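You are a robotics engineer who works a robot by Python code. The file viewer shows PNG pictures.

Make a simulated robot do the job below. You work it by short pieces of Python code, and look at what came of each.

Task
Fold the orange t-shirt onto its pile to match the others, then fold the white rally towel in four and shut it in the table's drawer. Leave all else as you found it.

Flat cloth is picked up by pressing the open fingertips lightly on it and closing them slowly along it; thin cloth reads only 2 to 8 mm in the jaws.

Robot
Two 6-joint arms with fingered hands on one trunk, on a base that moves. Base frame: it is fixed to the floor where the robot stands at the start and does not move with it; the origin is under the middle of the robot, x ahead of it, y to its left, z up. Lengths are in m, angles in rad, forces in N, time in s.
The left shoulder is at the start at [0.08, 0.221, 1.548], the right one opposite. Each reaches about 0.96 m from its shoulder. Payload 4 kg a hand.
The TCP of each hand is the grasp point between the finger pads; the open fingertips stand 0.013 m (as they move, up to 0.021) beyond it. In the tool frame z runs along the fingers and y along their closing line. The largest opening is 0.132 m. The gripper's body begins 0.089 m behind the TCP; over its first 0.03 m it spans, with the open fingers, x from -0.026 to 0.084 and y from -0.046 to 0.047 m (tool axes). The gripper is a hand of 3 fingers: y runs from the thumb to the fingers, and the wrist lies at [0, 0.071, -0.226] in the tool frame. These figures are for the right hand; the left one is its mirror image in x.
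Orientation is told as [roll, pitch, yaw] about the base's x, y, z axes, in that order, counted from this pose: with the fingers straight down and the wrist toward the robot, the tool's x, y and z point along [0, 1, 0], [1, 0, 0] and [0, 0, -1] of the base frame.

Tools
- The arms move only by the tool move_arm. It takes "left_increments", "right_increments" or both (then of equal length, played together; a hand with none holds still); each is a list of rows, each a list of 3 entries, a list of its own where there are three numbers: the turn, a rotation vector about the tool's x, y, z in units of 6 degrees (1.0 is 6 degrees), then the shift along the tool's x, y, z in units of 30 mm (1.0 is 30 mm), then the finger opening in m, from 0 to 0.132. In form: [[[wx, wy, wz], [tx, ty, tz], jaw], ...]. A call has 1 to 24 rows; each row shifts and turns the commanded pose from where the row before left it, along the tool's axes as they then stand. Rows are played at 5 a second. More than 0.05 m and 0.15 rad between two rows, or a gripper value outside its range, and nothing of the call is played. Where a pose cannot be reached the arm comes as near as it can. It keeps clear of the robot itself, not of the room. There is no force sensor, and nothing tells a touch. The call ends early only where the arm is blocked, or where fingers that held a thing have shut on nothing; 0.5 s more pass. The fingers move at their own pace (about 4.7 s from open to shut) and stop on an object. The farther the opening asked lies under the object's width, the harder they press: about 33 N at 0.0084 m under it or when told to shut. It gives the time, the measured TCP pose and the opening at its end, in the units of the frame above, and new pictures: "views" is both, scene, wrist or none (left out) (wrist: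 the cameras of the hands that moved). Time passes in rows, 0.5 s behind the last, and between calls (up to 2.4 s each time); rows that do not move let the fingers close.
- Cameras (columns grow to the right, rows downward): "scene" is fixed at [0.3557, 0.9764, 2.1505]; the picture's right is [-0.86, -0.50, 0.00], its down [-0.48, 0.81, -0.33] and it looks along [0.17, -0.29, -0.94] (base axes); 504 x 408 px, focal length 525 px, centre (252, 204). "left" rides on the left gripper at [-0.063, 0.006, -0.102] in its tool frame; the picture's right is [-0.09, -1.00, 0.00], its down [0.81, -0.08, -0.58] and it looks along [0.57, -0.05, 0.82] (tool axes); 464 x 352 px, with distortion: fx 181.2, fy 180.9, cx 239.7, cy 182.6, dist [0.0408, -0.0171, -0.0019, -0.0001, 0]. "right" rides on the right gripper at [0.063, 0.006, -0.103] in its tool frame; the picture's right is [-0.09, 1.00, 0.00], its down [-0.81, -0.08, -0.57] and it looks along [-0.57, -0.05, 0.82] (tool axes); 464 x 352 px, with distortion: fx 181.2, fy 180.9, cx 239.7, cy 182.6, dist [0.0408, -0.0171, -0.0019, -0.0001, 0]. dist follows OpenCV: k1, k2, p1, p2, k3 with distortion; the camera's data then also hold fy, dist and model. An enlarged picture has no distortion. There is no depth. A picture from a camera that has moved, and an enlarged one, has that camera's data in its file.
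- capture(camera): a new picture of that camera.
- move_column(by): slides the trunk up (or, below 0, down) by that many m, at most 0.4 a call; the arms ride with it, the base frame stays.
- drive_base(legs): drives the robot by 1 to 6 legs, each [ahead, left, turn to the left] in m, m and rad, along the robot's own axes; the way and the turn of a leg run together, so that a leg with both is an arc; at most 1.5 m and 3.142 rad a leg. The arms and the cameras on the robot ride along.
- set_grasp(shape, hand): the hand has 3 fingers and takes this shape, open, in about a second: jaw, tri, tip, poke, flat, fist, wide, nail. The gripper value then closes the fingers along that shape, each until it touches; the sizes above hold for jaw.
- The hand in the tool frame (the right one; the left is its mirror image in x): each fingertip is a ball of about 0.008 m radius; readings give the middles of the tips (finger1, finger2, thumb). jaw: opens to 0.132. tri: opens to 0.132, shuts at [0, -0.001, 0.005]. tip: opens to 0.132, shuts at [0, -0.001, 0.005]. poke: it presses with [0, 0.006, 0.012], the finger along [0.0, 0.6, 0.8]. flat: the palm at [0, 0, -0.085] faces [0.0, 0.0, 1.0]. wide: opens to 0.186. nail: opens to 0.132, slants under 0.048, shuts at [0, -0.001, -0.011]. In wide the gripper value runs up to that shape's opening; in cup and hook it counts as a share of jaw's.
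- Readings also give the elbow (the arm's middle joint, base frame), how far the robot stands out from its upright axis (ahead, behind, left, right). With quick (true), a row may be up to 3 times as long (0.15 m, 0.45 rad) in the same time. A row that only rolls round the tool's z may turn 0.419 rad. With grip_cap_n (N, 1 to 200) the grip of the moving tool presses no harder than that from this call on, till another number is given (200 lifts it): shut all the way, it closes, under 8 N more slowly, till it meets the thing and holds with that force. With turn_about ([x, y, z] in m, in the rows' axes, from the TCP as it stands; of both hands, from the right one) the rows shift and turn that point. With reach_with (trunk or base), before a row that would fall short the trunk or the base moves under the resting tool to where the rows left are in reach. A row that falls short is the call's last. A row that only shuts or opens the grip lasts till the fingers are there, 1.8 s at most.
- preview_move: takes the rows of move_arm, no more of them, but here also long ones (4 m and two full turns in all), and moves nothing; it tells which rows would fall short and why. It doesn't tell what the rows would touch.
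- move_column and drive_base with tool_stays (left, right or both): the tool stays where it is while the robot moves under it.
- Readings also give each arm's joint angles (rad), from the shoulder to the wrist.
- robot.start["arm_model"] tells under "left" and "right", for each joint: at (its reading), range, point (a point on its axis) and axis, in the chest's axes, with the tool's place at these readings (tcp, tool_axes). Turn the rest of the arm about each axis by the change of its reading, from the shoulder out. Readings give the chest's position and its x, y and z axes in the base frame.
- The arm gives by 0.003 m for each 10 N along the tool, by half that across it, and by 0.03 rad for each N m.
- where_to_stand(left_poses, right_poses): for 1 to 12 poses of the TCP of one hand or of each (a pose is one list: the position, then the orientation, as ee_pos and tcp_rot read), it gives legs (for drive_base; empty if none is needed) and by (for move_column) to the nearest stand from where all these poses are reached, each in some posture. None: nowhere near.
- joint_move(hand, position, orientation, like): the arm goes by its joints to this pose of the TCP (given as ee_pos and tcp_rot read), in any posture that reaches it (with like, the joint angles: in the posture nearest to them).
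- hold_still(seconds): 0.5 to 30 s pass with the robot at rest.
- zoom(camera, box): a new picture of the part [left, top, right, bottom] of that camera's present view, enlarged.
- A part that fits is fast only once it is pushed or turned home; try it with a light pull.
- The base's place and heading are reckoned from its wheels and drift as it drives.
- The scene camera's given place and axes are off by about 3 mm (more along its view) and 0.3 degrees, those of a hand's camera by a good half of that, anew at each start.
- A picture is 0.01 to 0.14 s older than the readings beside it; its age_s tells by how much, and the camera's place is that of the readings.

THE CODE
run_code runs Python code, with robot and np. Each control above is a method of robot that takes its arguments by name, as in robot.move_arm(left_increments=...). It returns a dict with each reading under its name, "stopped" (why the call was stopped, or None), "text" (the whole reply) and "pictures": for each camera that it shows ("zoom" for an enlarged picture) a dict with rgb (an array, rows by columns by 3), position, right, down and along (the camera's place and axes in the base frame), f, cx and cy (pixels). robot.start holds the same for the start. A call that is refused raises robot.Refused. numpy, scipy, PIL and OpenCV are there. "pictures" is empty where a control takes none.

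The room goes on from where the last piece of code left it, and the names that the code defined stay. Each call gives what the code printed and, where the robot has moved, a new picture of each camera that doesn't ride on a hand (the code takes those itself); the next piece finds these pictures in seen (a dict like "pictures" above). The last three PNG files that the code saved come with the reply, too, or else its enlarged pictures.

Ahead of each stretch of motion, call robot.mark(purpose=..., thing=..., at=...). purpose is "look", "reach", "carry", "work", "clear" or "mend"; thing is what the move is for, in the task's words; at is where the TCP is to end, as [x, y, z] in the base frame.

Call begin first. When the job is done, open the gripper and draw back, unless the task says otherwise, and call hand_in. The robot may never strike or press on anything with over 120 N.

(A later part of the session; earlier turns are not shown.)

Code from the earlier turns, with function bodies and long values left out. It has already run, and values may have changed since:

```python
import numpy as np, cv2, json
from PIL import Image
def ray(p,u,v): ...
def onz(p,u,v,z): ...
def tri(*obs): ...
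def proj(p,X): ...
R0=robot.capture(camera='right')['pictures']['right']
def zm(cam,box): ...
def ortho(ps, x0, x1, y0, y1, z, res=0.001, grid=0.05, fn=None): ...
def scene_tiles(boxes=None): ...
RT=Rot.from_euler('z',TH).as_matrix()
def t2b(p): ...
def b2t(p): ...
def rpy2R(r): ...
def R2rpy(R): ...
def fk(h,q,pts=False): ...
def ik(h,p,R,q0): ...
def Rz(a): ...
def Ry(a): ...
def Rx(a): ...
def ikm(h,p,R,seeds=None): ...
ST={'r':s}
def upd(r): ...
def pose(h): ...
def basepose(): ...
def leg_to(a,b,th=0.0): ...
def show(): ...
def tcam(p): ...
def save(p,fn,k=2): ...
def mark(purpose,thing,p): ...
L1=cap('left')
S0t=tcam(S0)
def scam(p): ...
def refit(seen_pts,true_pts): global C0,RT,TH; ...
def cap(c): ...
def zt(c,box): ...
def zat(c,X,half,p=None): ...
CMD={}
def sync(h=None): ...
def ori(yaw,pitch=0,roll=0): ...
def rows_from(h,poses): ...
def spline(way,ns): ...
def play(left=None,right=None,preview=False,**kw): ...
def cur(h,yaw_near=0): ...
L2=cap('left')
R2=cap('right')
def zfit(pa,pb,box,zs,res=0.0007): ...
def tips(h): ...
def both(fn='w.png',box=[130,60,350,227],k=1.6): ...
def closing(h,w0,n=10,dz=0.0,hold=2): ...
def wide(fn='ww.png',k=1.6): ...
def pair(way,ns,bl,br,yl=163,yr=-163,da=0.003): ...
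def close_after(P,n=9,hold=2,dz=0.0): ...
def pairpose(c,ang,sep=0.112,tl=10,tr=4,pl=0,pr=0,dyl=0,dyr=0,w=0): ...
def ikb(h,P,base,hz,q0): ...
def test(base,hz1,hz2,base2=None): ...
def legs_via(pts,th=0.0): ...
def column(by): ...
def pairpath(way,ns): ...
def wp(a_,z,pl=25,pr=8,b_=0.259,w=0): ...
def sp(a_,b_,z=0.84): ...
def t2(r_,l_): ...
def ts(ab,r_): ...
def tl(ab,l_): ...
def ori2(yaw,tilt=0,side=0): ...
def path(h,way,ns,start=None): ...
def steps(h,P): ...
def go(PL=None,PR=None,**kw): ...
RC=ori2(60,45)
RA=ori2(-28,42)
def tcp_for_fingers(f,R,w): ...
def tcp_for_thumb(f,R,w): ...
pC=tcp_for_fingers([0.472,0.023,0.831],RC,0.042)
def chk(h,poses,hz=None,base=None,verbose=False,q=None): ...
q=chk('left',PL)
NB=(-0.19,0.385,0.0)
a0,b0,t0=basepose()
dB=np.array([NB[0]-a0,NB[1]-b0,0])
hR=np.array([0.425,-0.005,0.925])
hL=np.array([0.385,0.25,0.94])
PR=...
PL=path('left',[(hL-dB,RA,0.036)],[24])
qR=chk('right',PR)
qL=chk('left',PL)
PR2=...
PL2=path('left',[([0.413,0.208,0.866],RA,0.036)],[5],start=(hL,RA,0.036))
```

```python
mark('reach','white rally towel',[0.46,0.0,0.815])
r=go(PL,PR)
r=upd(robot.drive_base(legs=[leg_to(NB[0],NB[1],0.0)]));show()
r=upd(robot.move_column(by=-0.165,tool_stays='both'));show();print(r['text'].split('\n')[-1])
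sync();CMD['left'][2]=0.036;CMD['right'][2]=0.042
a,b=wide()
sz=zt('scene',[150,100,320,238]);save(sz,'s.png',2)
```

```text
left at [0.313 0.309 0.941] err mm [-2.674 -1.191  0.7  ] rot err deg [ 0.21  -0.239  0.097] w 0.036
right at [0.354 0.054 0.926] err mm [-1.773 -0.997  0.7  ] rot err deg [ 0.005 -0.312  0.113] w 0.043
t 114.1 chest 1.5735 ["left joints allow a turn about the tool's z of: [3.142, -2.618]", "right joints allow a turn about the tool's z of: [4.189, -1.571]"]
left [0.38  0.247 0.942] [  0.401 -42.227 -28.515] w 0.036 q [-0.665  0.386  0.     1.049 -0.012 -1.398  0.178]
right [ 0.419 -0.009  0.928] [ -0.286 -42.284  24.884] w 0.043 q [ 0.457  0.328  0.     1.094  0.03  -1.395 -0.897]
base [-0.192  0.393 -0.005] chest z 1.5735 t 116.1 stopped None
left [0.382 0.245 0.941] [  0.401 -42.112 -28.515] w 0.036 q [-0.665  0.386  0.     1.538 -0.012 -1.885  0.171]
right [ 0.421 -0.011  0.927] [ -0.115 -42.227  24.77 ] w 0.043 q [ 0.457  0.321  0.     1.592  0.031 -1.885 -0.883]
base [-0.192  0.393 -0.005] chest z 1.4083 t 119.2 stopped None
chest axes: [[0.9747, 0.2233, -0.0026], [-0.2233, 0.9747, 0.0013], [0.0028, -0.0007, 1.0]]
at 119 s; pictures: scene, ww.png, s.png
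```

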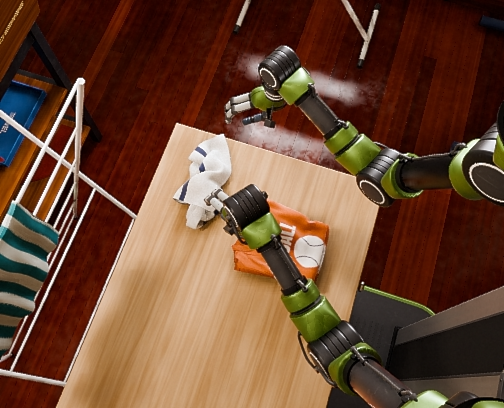

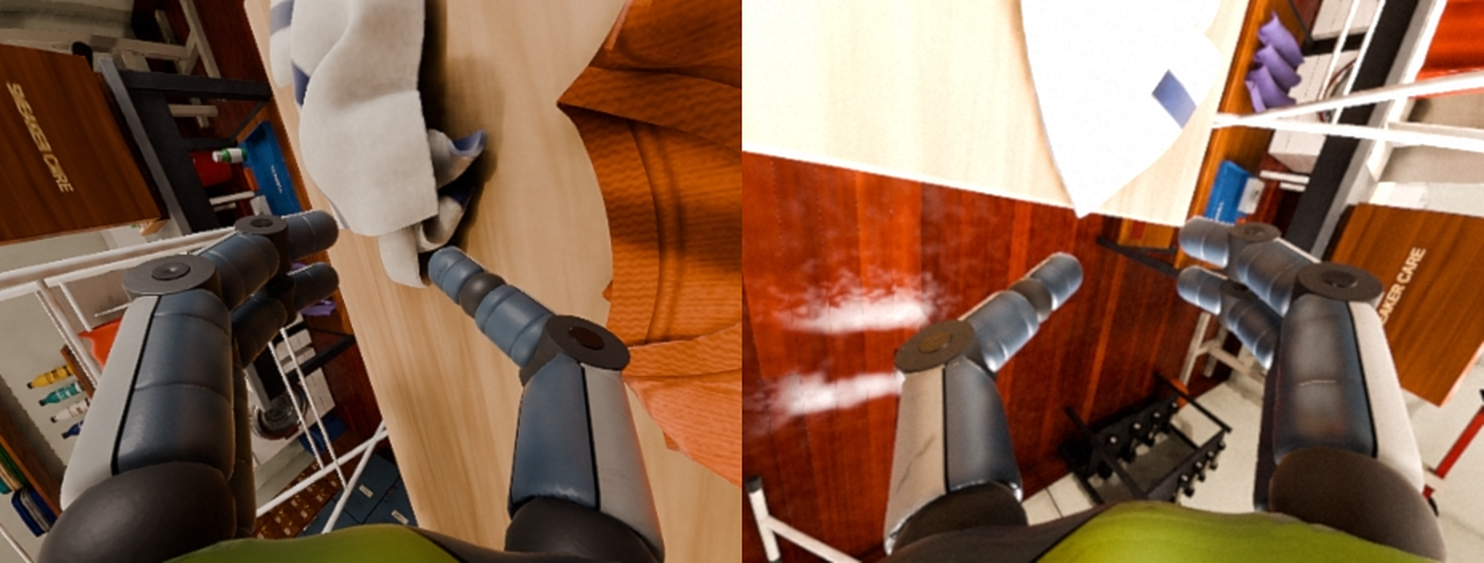

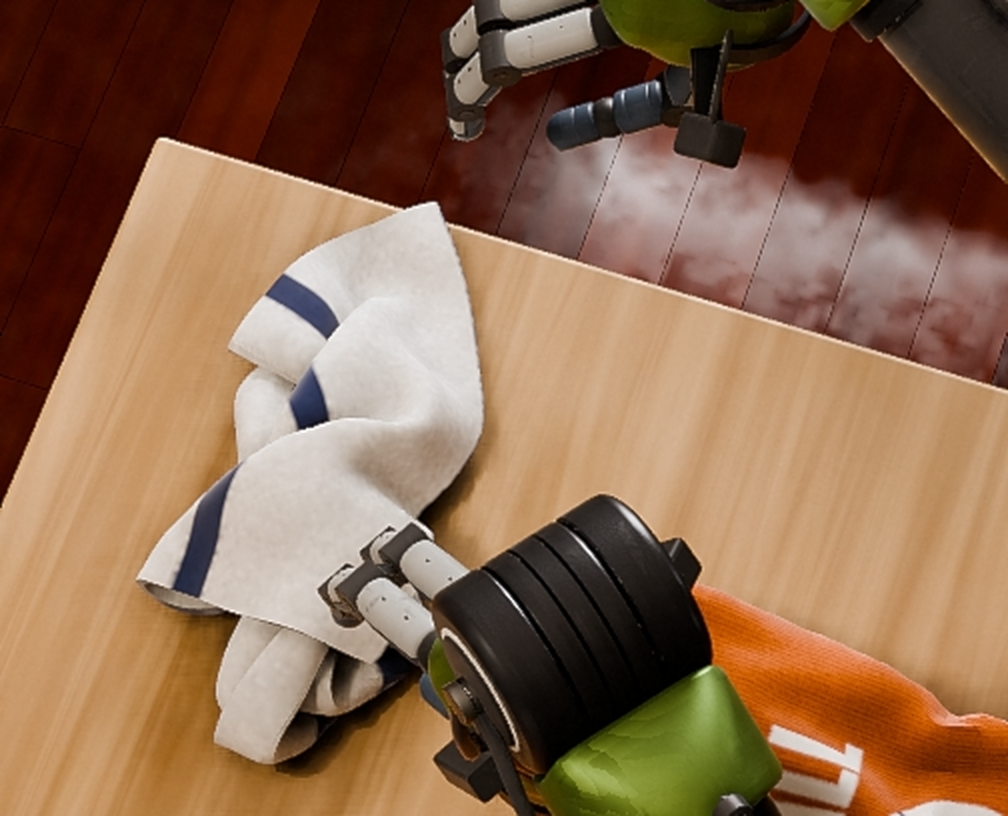

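```python
zl=zt('left',[215,40,335,170]);zr=zt('right',[150,40,300,154])
save(np.hstack([zl['rgb'],zr['rgb']]),'w.png',1.6)
print('A',onz(a,438/1.6,215/1.6,0.858),tri((a,438/1.6,215/1.6),(sz,376/2,662/2)))
print('kink',tri((a,418/1.6,92/1.6),(sz,432/2,530/2)))
print('C',onz(b,(1081-742)/1.6,216/1.6,0.8235),tri((b,(1081-742)/1.6,216/1.6),(sz,437/2,203/2)))
print('table edge R',onz(b,(742-742)/1.6,151/1.6,0.82),onz(b,(1187-742)/1.6,226/1.6,0.82))
print('collar tip',tri((a,557/1.6,103/1.6),(zt('scene',[190,160,360,298]),318/2,283/2)))
ortho([b],0.38,0.62,-0.06,0.14,0.8235,fn='o1.png',res=0.0003,grid=0.02);
```

```text
A [0.408 0.234 0.858] (array([0.408, 0.232, 0.86 ]), [0.002577015159491852, 0.00257701515949178])
kink (array([0.409, 0.161, 0.85 ]), [0.0011756242718783685, 0.0011756242718784652])
C [ 0.47  -0.002  0.824] (array([ 0.464, -0.002,  0.833]), [0.0010908967674087518, 0.0010908967674088021])
table edge R [0.316 0.002 0.82 ] [0.614 0.004 0.82 ]
collar tip (array([0.336, 0.199, 0.87 ]), [0.002494463303208605, 0.002494463303208689])
at 119 s; pictures: w.png, o1.png
```

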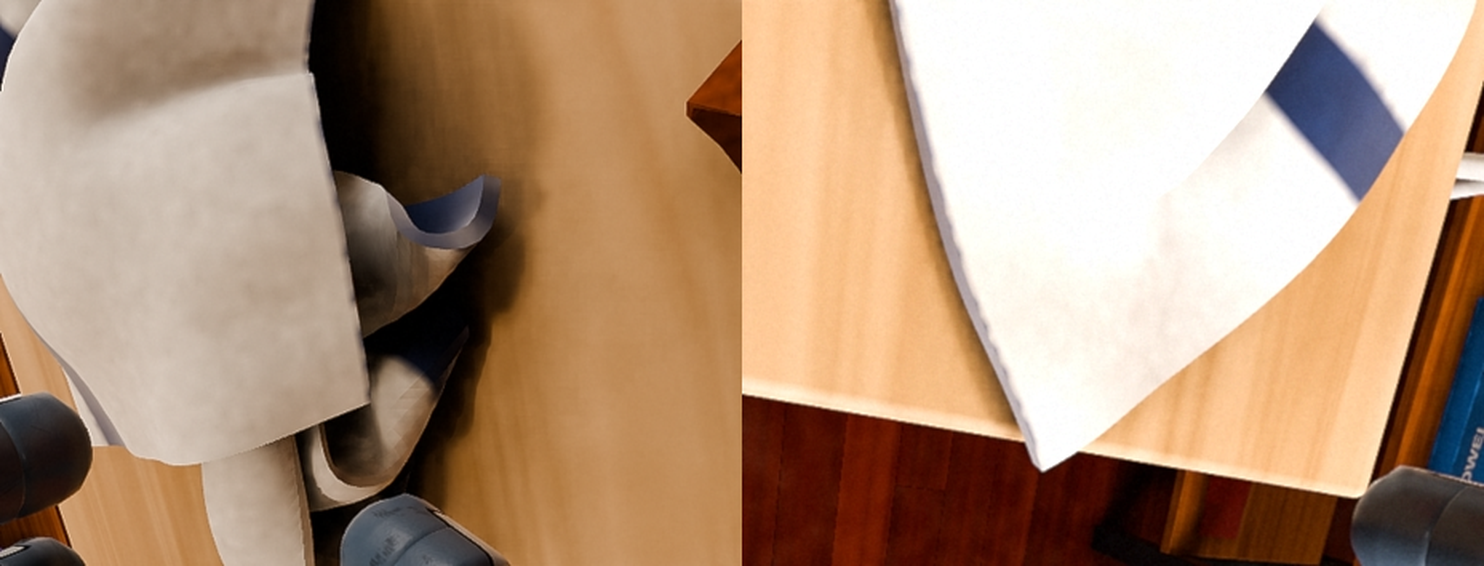

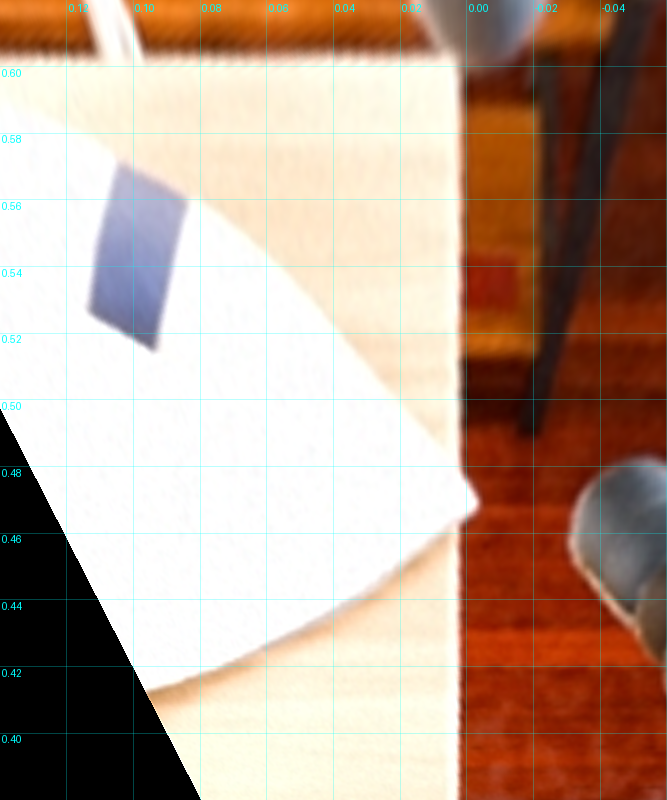

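```python
fC=np.array([0.475,0.025,0.8295])
pC=tcp_for_fingers(fC,RC,0.042)
PR=path('right',[(pC+[-0.008,-0.006,0.05],ori2(55,45),0.042),(pC+[0,-0.001,0.014],RC,0.042),(pC,RC,0.042)],[5,3,3])
pA=tcp_for_thumb([0.396,0.216,0.849],RA,0.036)
PL=path('left',[(pA+[-0.006,0.008,0.035],RA,0.036),(pA,RA,0.036)],[5,6])
chk('left',PL);chk('right',PR)
r=go(PL,PR)
print(tips('left'),tips('right'))
both();sz=zt('scene',[150,100,290,240]);save(sz,'s.png',2)
```

```text
left hz None max err 0.0000 min margin 0.16 last q [-0.678  0.51   0.     1.126 -0.004 -1.602  0.192]
right hz None max err 0.0000 min margin 0.19 last q [ 0.454  0.631  0.     0.739  0.087 -1.365 -1.522]
left at [0.411 0.207 0.87 ] err mm [-0.233 -0.94  -0.042] rot err deg [ 0.209 -0.24  -0.247] w 0.036
right at [0.463 0.004 0.813] err mm [-0.134 -0.12   0.517] rot err deg [ 0.219 -0.033  0.088] w 0.0438
t 121.7 chest 1.4084 ["left joints allow a turn about the tool's z of: [3.142, -2.618]", "right joints allow a turn about the tool's z of: [0.349, -1.222]"]
[[0.426 0.185 0.884]
 [0.437 0.206 0.884]
 [0.396 0.215 0.848]] [[ 0.465  0.031  0.832]
 [ 0.485  0.019  0.831]
 [ 0.454 -0.012  0.789]]
at 122 s; pictures: scene, w.png, s.png
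```

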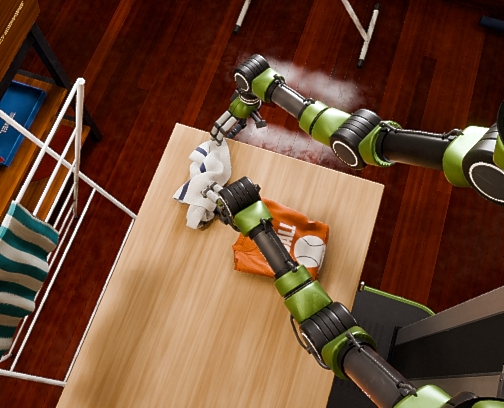

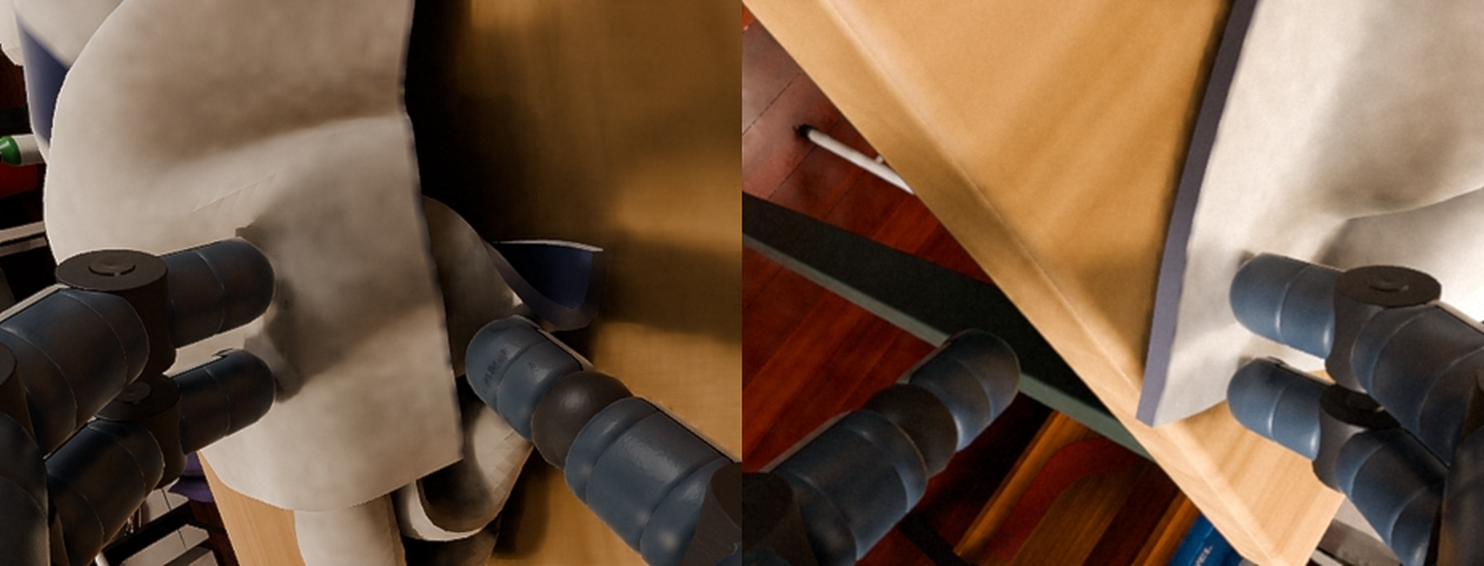

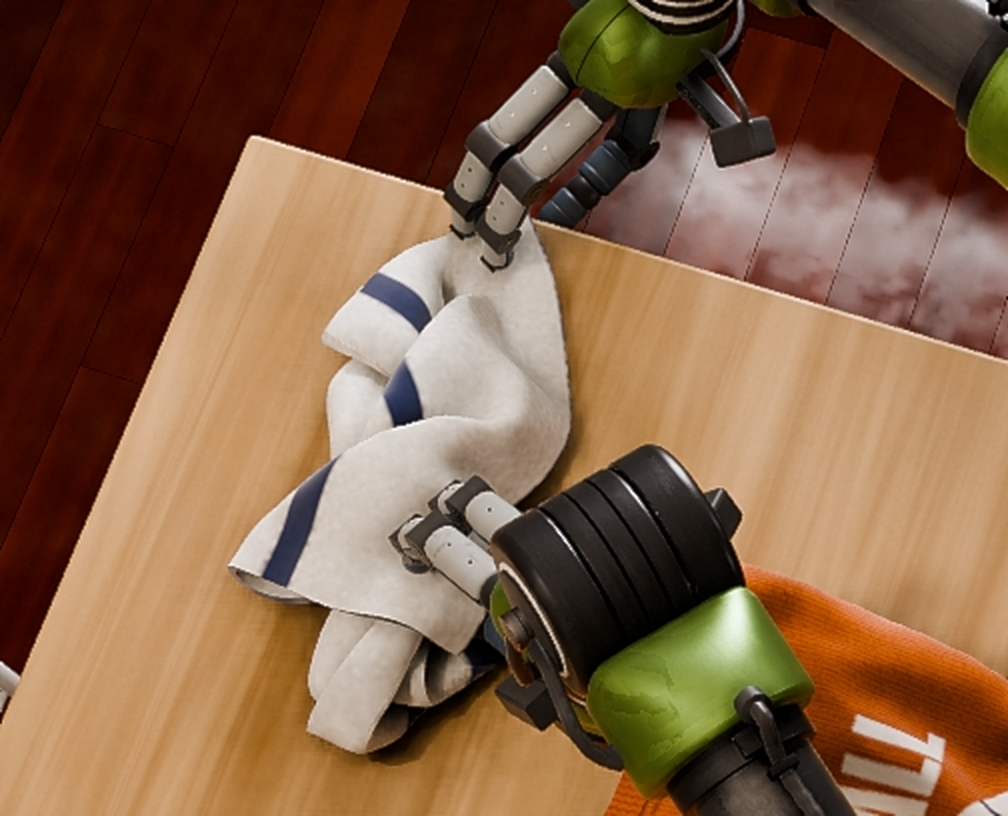

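```python
PR=path('right',[(tcp_for_fingers(fC+[0.001,-0.024,-0.0005],RC,0.042),RC,0.042)],[7])
PL=path('left',[(tcp_for_thumb([0.400,0.215,0.849],RA,0.046),RA,0.046),(tcp_for_thumb([0.422,0.211,0.853],RA,0.048),RA,0.048)],[3,4])
r=go(PL,PR)
print(tips('left'),tips('right'))
both();sz=zt('scene',[150,100,290,240]);save(sz,'s.png',2)
```

```text
left at [0.442 0.2   0.877] err mm [ 0.137 -0.387 -0.557] rot err deg [ 0.209 -0.24  -0.247] w 0.0458
right at [ 0.465 -0.019  0.813] err mm [0.787 1.256 0.717] rot err deg [ 0.318 -0.09   0.203] w 0.0426
t 123.6 chest 1.4084 ["left joints allow a turn about the tool's z of: [3.142, -2.618]", "right joints allow a turn about the tool's z of: [0.175, -1.222]"]
[[0.461 0.177 0.894]
 [0.471 0.198 0.895]
 [0.424 0.209 0.851]] [[ 0.466  0.007  0.83 ]
 [ 0.486 -0.005  0.829]
 [ 0.456 -0.035  0.789]]
at 124 s; pictures: scene, w.png, s.png
```

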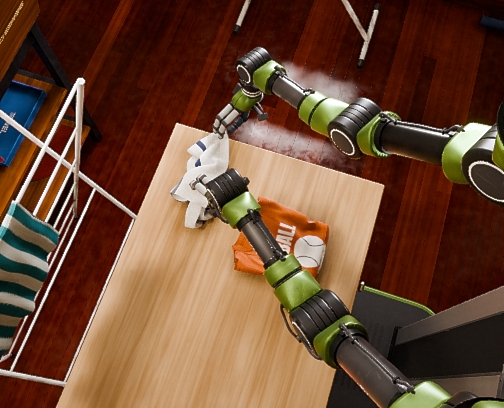

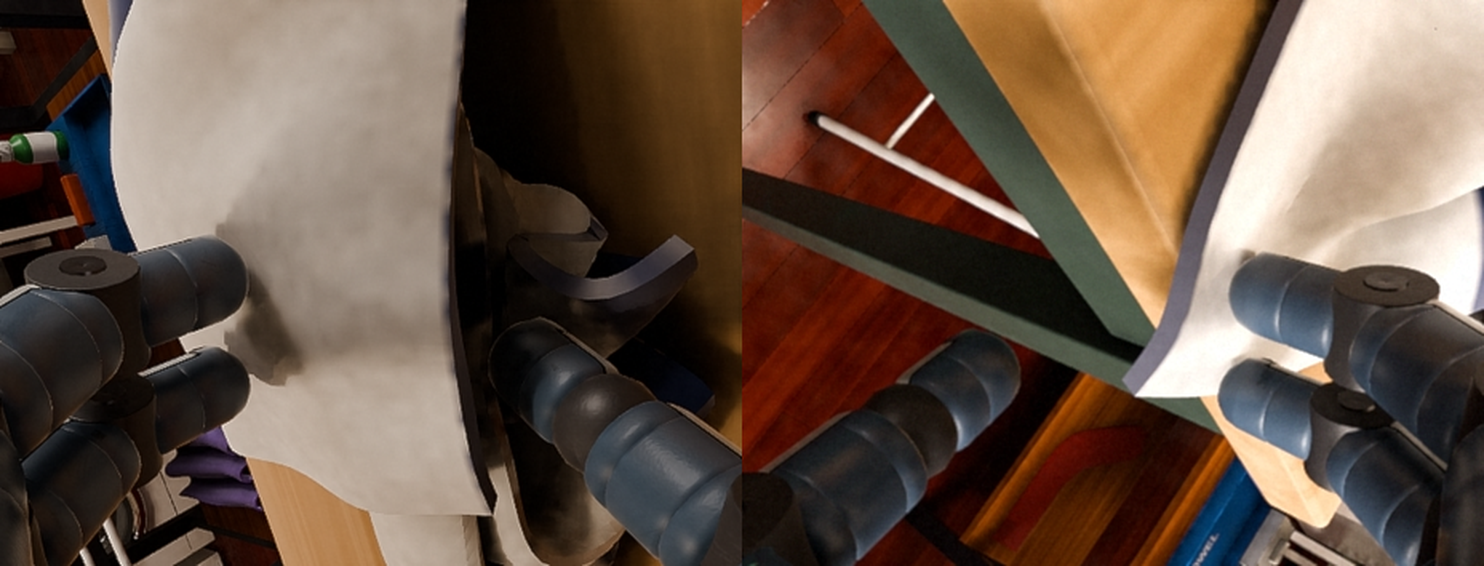

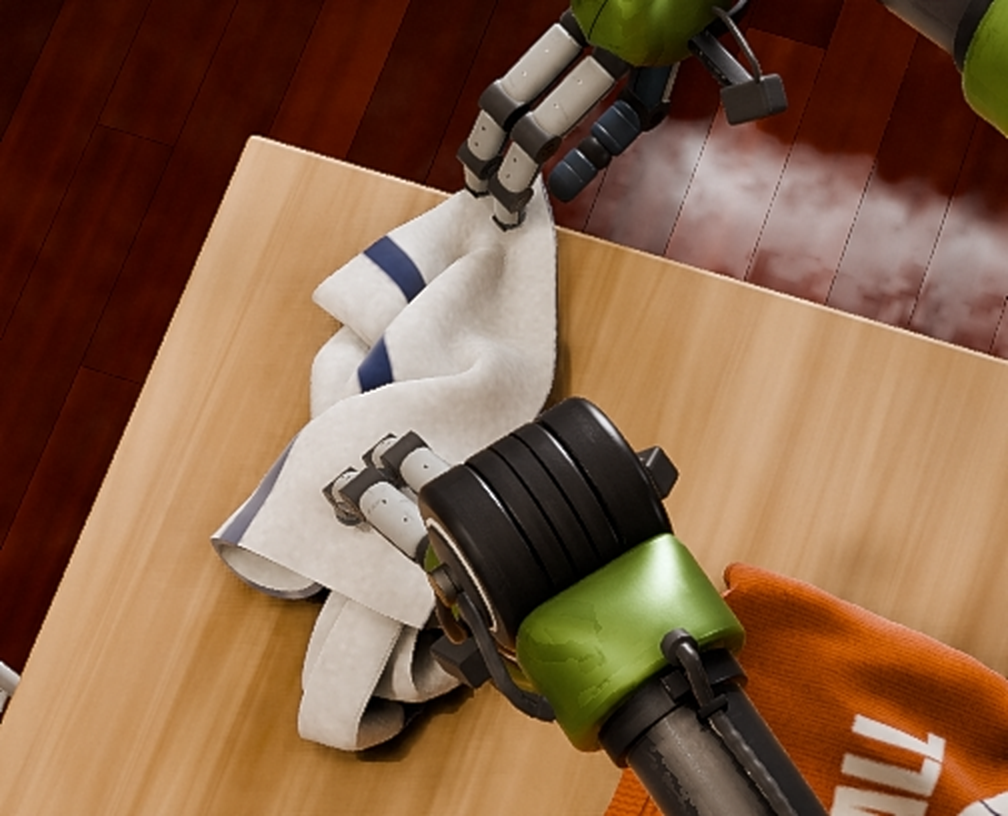

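```python
zl,zr=both()
print('A',tri((zl,492/1.6,514/1.6),(sz,424/2,628/2)))
print('C',tri((zr,(1140-742)/1.6,396/1.6),(sz,541/2,176/2)))
for z in (0.86,0.87,0.88):print(z,onz(zl,452/1.6,300/1.6,z),onz(zl,492/1.6,514/1.6,z),onz(zl,450/1.6,100/1.6,z))
print(zl['position'])
save(zt('left',[225,100,335,230]),'a.png',2.2)
```

```text
A (array([0.427, 0.23 , 0.873]), [0.0023273241848778005, 0.0023273241848778712])
C (array([ 0.463, -0.021,  0.824]), [0.0005945784255624299, 0.0005945784255624832])
0.86 [0.432 0.191 0.86 ] [0.435 0.239 0.86 ] [0.422 0.157 0.86 ]
0.87 [0.424 0.189 0.87 ] [0.427 0.232 0.87 ] [0.415 0.159 0.87 ]
0.88 [0.416 0.188 0.88 ] [0.419 0.226 0.88 ] [0.408 0.161 0.88 ]
[0.355 0.175 0.957]
at 124 s; pictures: w.png, a.png
```

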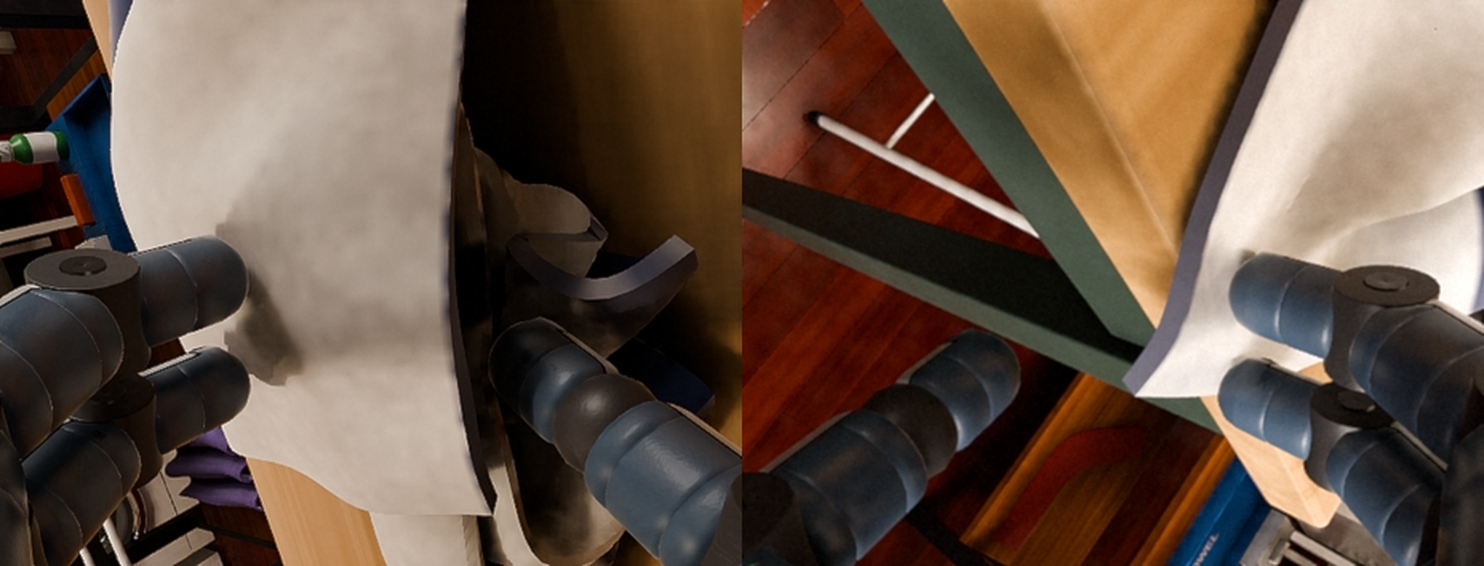

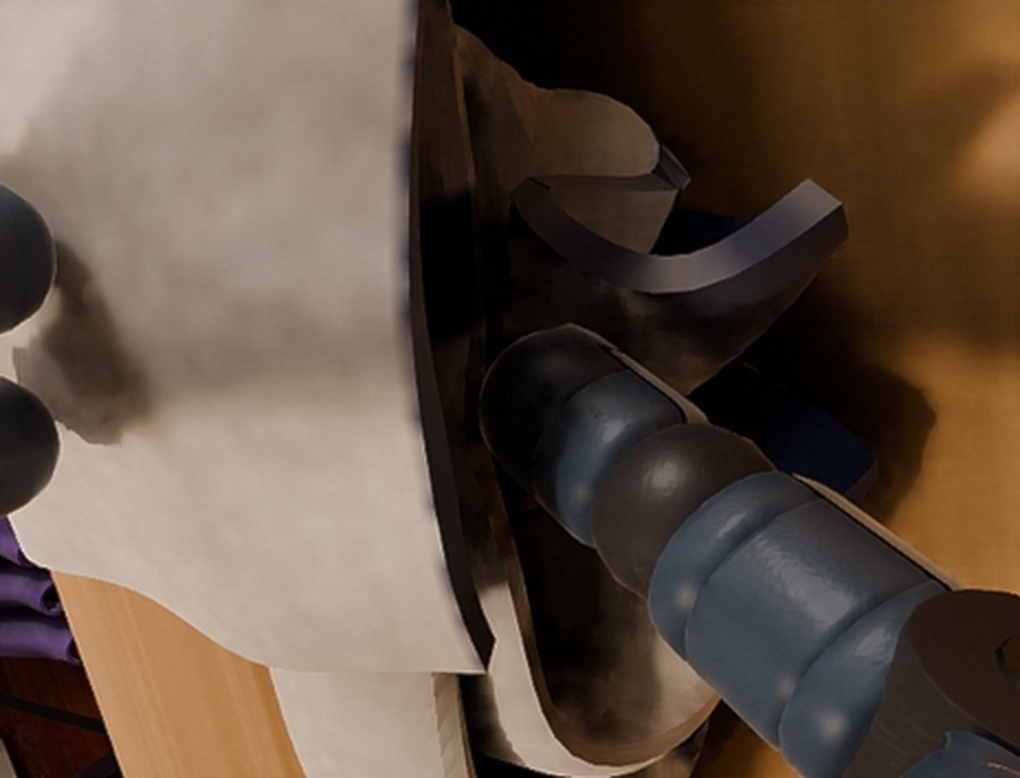

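```python
thL=[([0.418,0.21,0.856],0.044),([0.420,0.21,0.865],0.038),([0.433,0.208,0.868],0.03),([0.436,0.207,0.871],0.014),([0.436,0.207,0.872],0.004)]
PL=path('left',[(tcp_for_thumb(t,RA,w),RA,w) for t,w in thL],[2,2,2,3,2])
PL+=[(PL[-1][0],RA,0.0)]*2
f1=fC+[0.001,-0.024,-0.0005]
PR=path('right',[(tcp_for_fingers(f1+[0,0,0.001],RC,0.03),RC,0.03),(tcp_for_fingers(f1+[-0.001,0,0.004],RC,0.016),RC,0.016),(tcp_for_fingers(f1+[-0.001,0.001,0.008],RC,0.004),RC,0.004)],[4,4,3])
PR+=[(PR[-1][0],RC,0.0)]*2
r=go(PL,PR)
print(tips('left'),tips('right'))
both();sz=zt('scene',[150,100,290,240]);save(sz,'s.png',2)
```

```text
left at [0.441 0.203 0.881] err mm [ 0.255 -1.011 -1.036] rot err deg [ 0.209 -0.24  -0.247] w 0.01
right at [ 0.47  -0.007  0.832] err mm [ 0.572  0.79  -1.318] rot err deg [0.061 0.152 0.054] w 0.0124
t 127.0 chest 1.4083 ["left joints allow a turn about the tool's z of: [3.142, -2.618]", "right joints allow a turn about the tool's z of: [0.349, -1.222]"]
[[0.442 0.19  0.884]
 [0.452 0.211 0.884]
 [0.438 0.205 0.879]] [[ 0.464  0.007  0.839]
 [ 0.484 -0.006  0.837]
 [ 0.469 -0.009  0.83 ]]
at 127 s; pictures: scene, w.png, s.png
```

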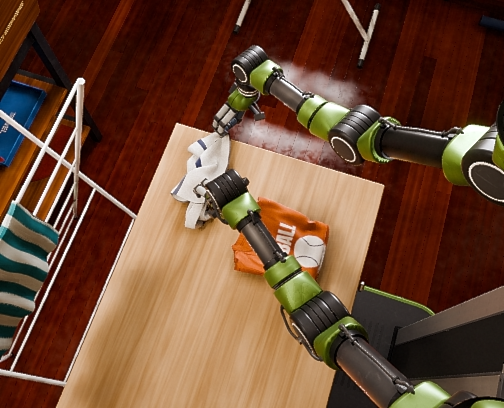

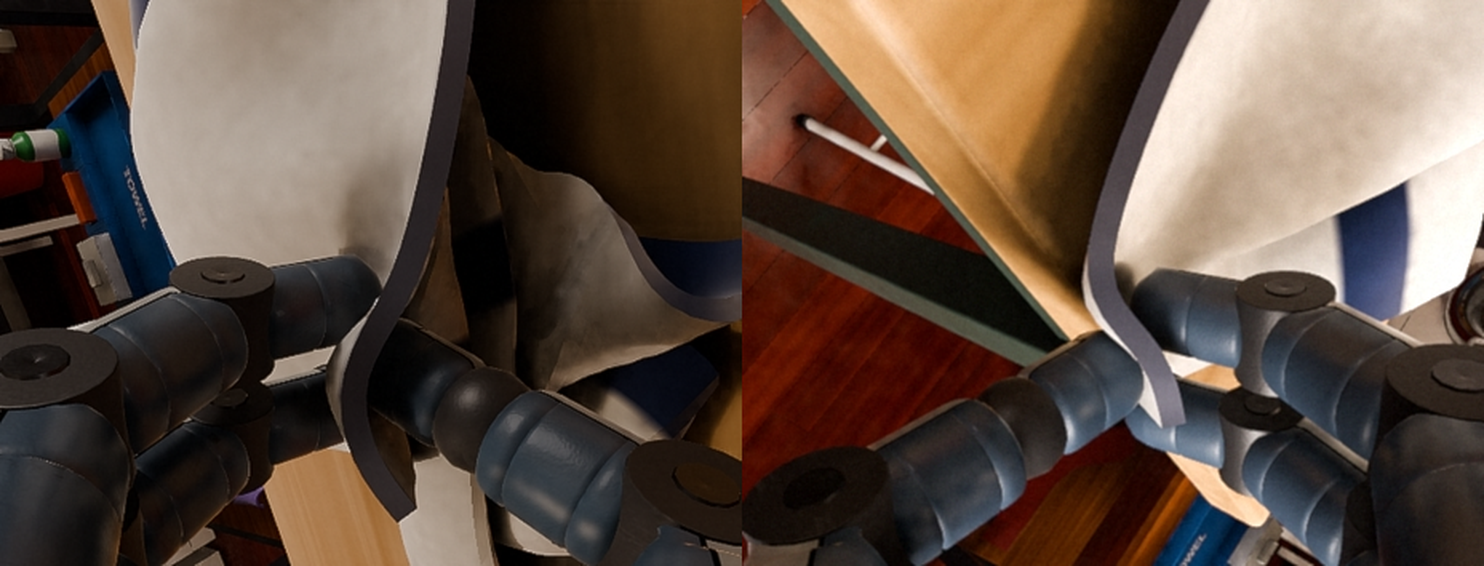

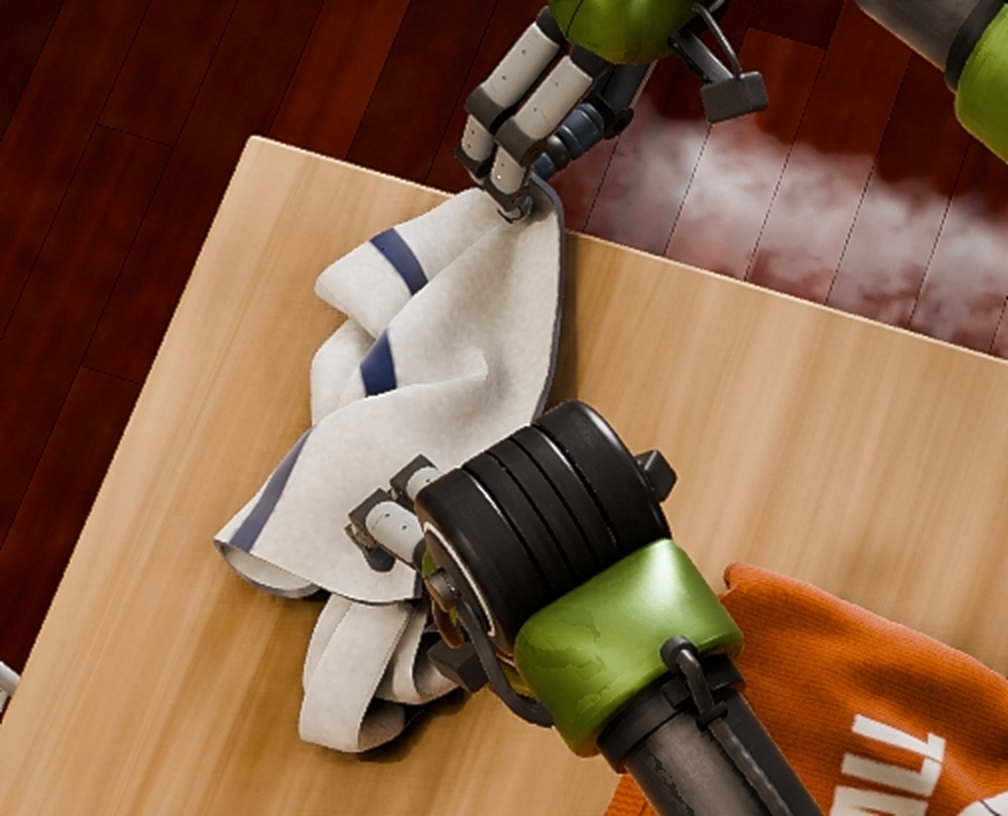

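```python
mark('work','white rally towel',[0.44,0.09,1.31])
column(0.172)
PL=path('left',[([0.445,0.25,1.16],ori2(-22,58),0),([0.44,0.315,1.31],ori2(-15,75),0)],[6,7])
PR=path('right',[([0.455,0.028,1.145],ori2(48,58),0),([0.44,0.088,1.31],ori2(35,75),0)],[6,7])
chk('left',PL);chk('right',PR)
r=go(PL,PR)
a,b=wide()
sz=zt('scene',[100,20,360,230]);save(sz,'s.png',2)
```

```text
left [0.441 0.204 1.052] [  0.401 -41.998 -28.515] w 0.01 q [-0.658  0.583  0.     1.042 -0.012 -1.588  0.169]
right [ 0.469 -0.006  1.004] [  0.229 -45.092  59.892] w 0.0122 q [ 0.469  0.635  0.     0.792  0.089 -1.424 -1.534]
base [-0.192  0.393 -0.005] chest z 1.5807 t 129.6 stopped None
left hz None max err 0.0000 min margin 0.29 last q [-0.587  0.309  0.     1.996 -0.186 -1.717  0.246]
right hz None max err 0.0000 min margin 0.08 last q [ 0.453  0.316  0.     1.989  0.562 -1.922 -0.766]
left at [0.44  0.315 1.309] err mm [ 0.133 -0.036 -0.5  ] rot err deg [-0.088 -0.214  0.01 ] w 0.0096
right at [0.44  0.089 1.309] err mm [ 0.269  1.257 -1.1  ] rot err deg [-0.131  0.188  0.026] w 0.0116
t 133.3 chest 1.5806 ["left joints allow a turn about the tool's z of: [3.491, -2.618]", "right joints allow a turn about the tool's z of: [0.175, -2.094]"]
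at 134 s; pictures: scene, ww.png, s.png
```

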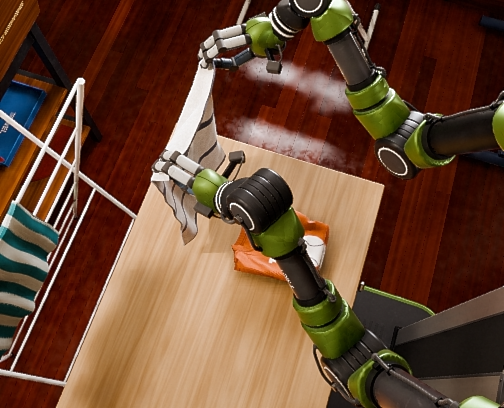

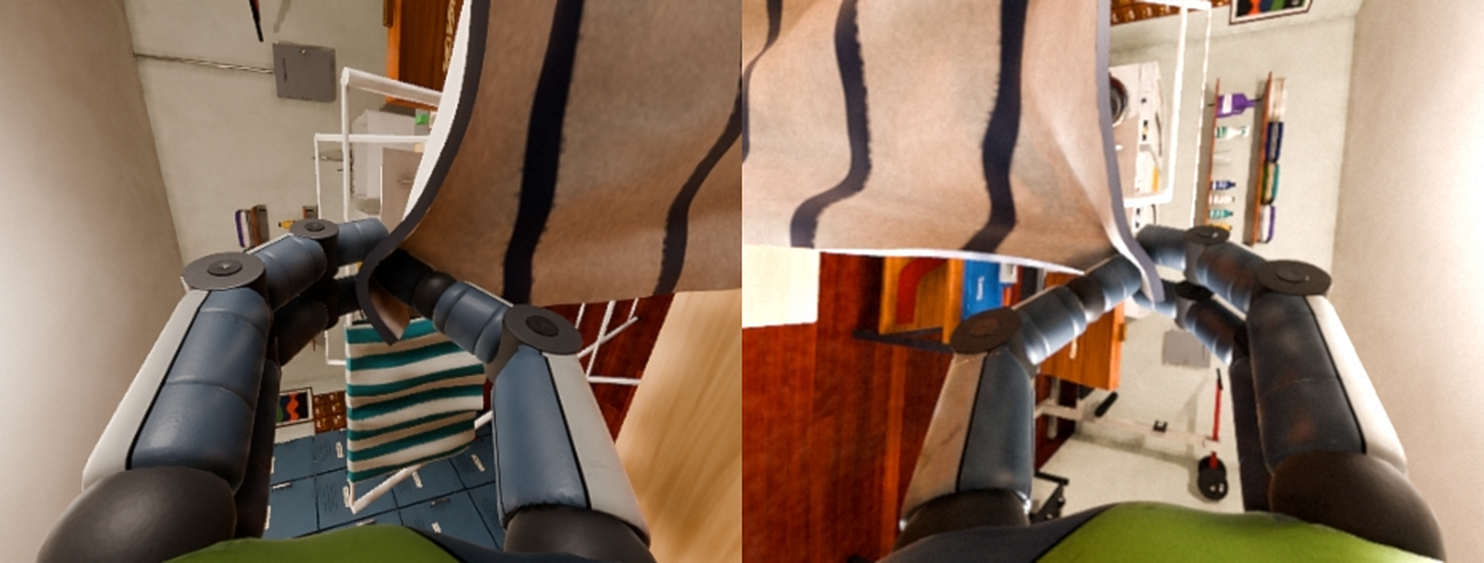

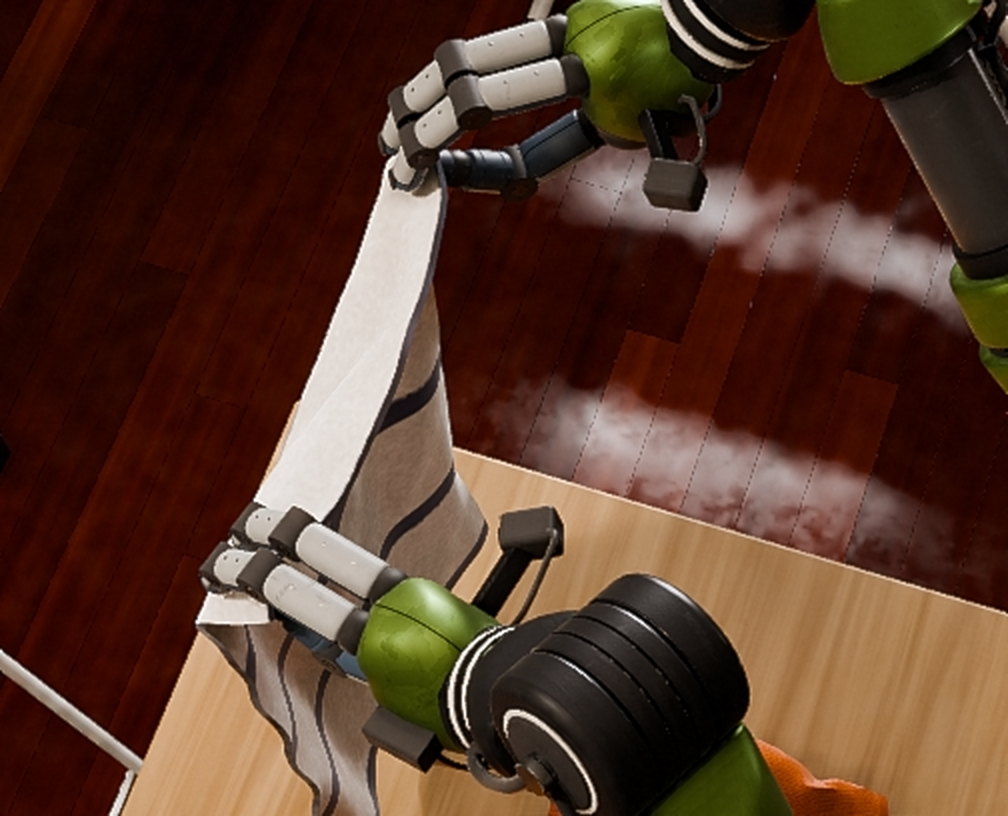

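```python
sz=zt('scene',[130,100,320,254]);save(sz,'s.png',2.2)
x=zt('right',[0,0,240,182]);y=zt('left',[224,0,464,182]);save(np.hstack([y['rgb'],x['rgb']]),'w.png',1.6)
```

```text
at 136 s; pictures: s.png, w.png
```

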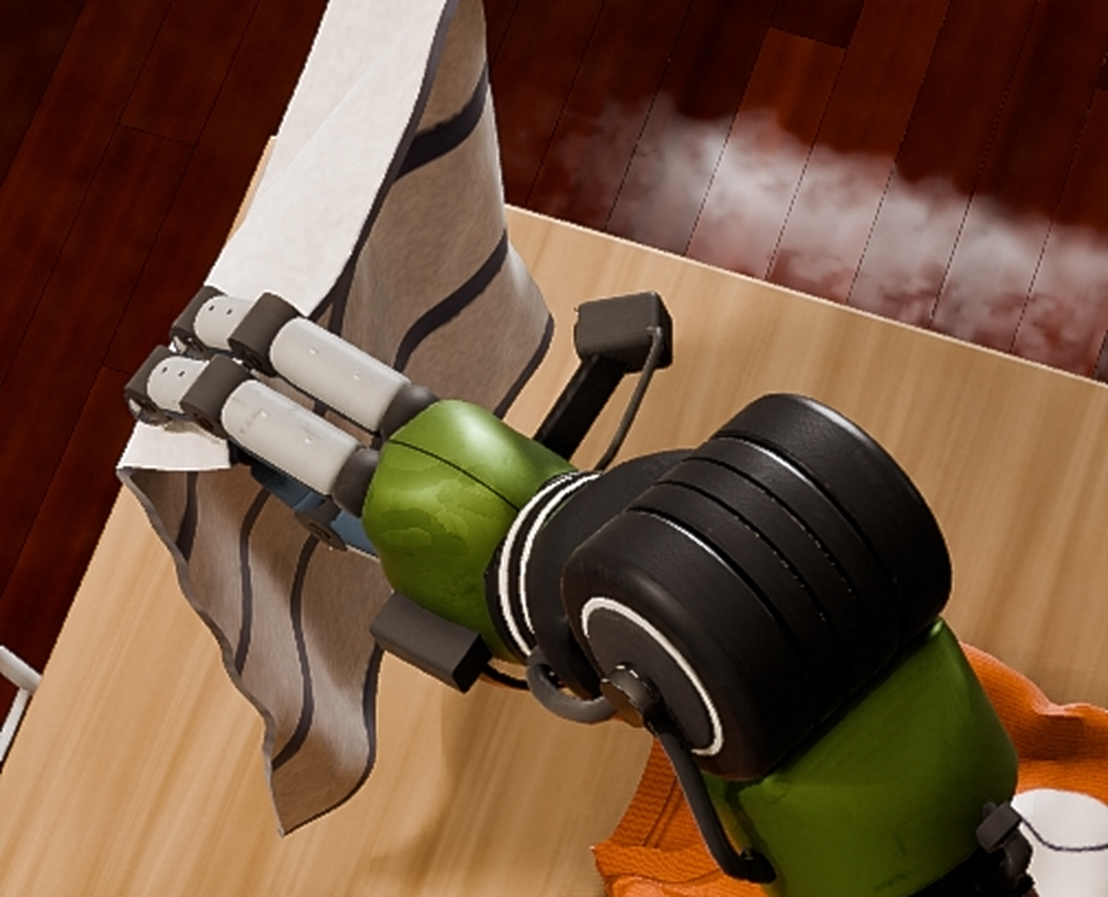

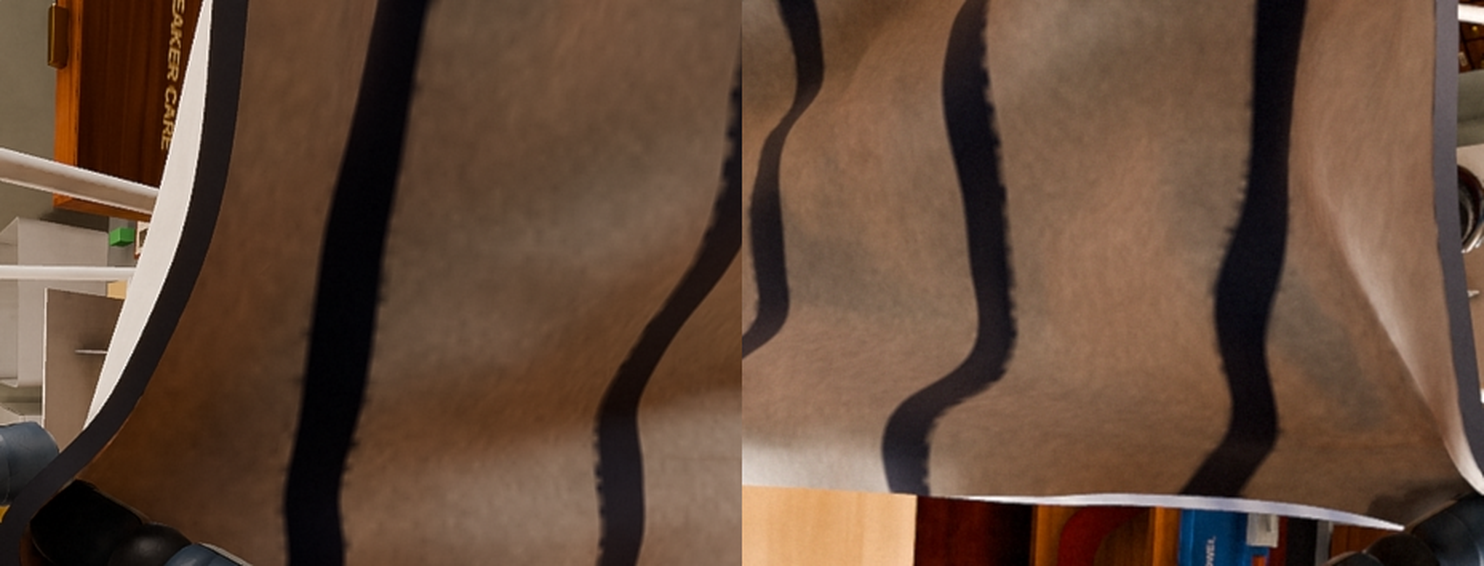

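```python
for nm,su,ru in [('s1',(487,85),(1215,495)),('s2',(506,245),(908,492)),('s1b',(487,85),(908,492))]:
    print(nm,tri((sz,su[0]/2.2,su[1]/2.2),(x,(ru[0]-742)/1.6,ru[1]/1.6)))
for nm,su,lu in [('l1',(183,555),(518,303)),('l2',(238,670),(668,292)),('l1b',(238,670),(518,303))]:
    print(nm,tri((sz,su[0]/2.2,su[1]/2.2),(a,lu[0]/1.6,lu[1]/1.6)))
for z in (0.86,0.88,0.90,0.92,0.94):print(z,onz(sz,282/2.2,835/2.2,z),onz(sz,373/2.2,740/2.2,z),onz(sz,553/2.2,320/2.2,z),onz(sz,272/2.2,762/2.2,z))
```

```text
s1 (array([0.432, 0.115, 1.22 ]), [0.028277384927877267, 0.028277384927877132])
s2 (array([0.449, 0.106, 1.058]), [0.028543234421451364, 0.02854323442145119])
s1b (array([0.441, 0.091, 1.121]), [0.0018094341710674074, 0.001809434171067207])
l1 (array([0.447, 0.338, 1.233]), [0.0009076847380471903, 0.0009076847380472285])
l2 (array([0.445, 0.34 , 1.125]), [0.0016958981151003081, 0.0016958981151006733])
l1b (array([0.433, 0.351, 1.227]), [0.021276506696223184, 0.021276506696223343])
0.86 [0.466 0.336 0.86 ] [0.444 0.283 0.86 ] [0.435 0.067 0.86 ] [0.482 0.307 0.86 ]
0.88 [0.462 0.341 0.88 ] [0.439 0.289 0.88 ] [0.431 0.075 0.88 ] [0.477 0.312 0.88 ]
0.9 [0.457 0.345 0.9  ] [0.435 0.294 0.9  ] [0.427 0.084 0.9  ] [0.473 0.316 0.9  ]
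0.92 [0.453 0.349 0.92 ] [0.431 0.299 0.92 ] [0.423 0.092 0.92 ] [0.468 0.321 0.92 ]
0.94 [0.448 0.353 0.94 ] [0.427 0.304 0.94 ] [0.419 0.101 0.94 ] [0.463 0.326 0.94 ]
at 136 s; pictures: none, as the robot has not moved
```

```python
import glob
fs=sorted(glob.glob('*.png'));print(len(fs),fs[:40])
f=[x for x in fs if 'right' in x or 'left' in x][-3:]
for x in f:print(x,Image.open(x).info)
```

```text
27 ['a.png', 'b.png', 'c.png', 'floor.png', 'k.png', 'k2.png', 'l.png', 'l0.png', 'left0.png', 'o.png', 'o0.png', 'o1.png', 'o2.png', 'o4.png', 'oL.png', 'oR.png', 'pz.png', 'r.png', 'right0.png', 's.png', 'scene0.png', 'w.png', 'w2.png', 'ww.png', 'z1.png', 'z2.png', 'z3.png']
left0.png {}
right0.png {}
at 136 s; pictures: none, as the robot has not moved
```

```python
outs=[]
for ps in ([L2,R2],[R2,L2],[L1,scam(R0),S0t]):
    ortho(ps,-1.6,0.3,-0.4,1.5,0.0,res=0.004,grid=0.2,fn='f.png');outs.append(np.array(Image.open('f.png')))
Image.fromarray(np.hstack(outs)).save('f.png')
```

```text
at 136 s; pictures: f.png
```

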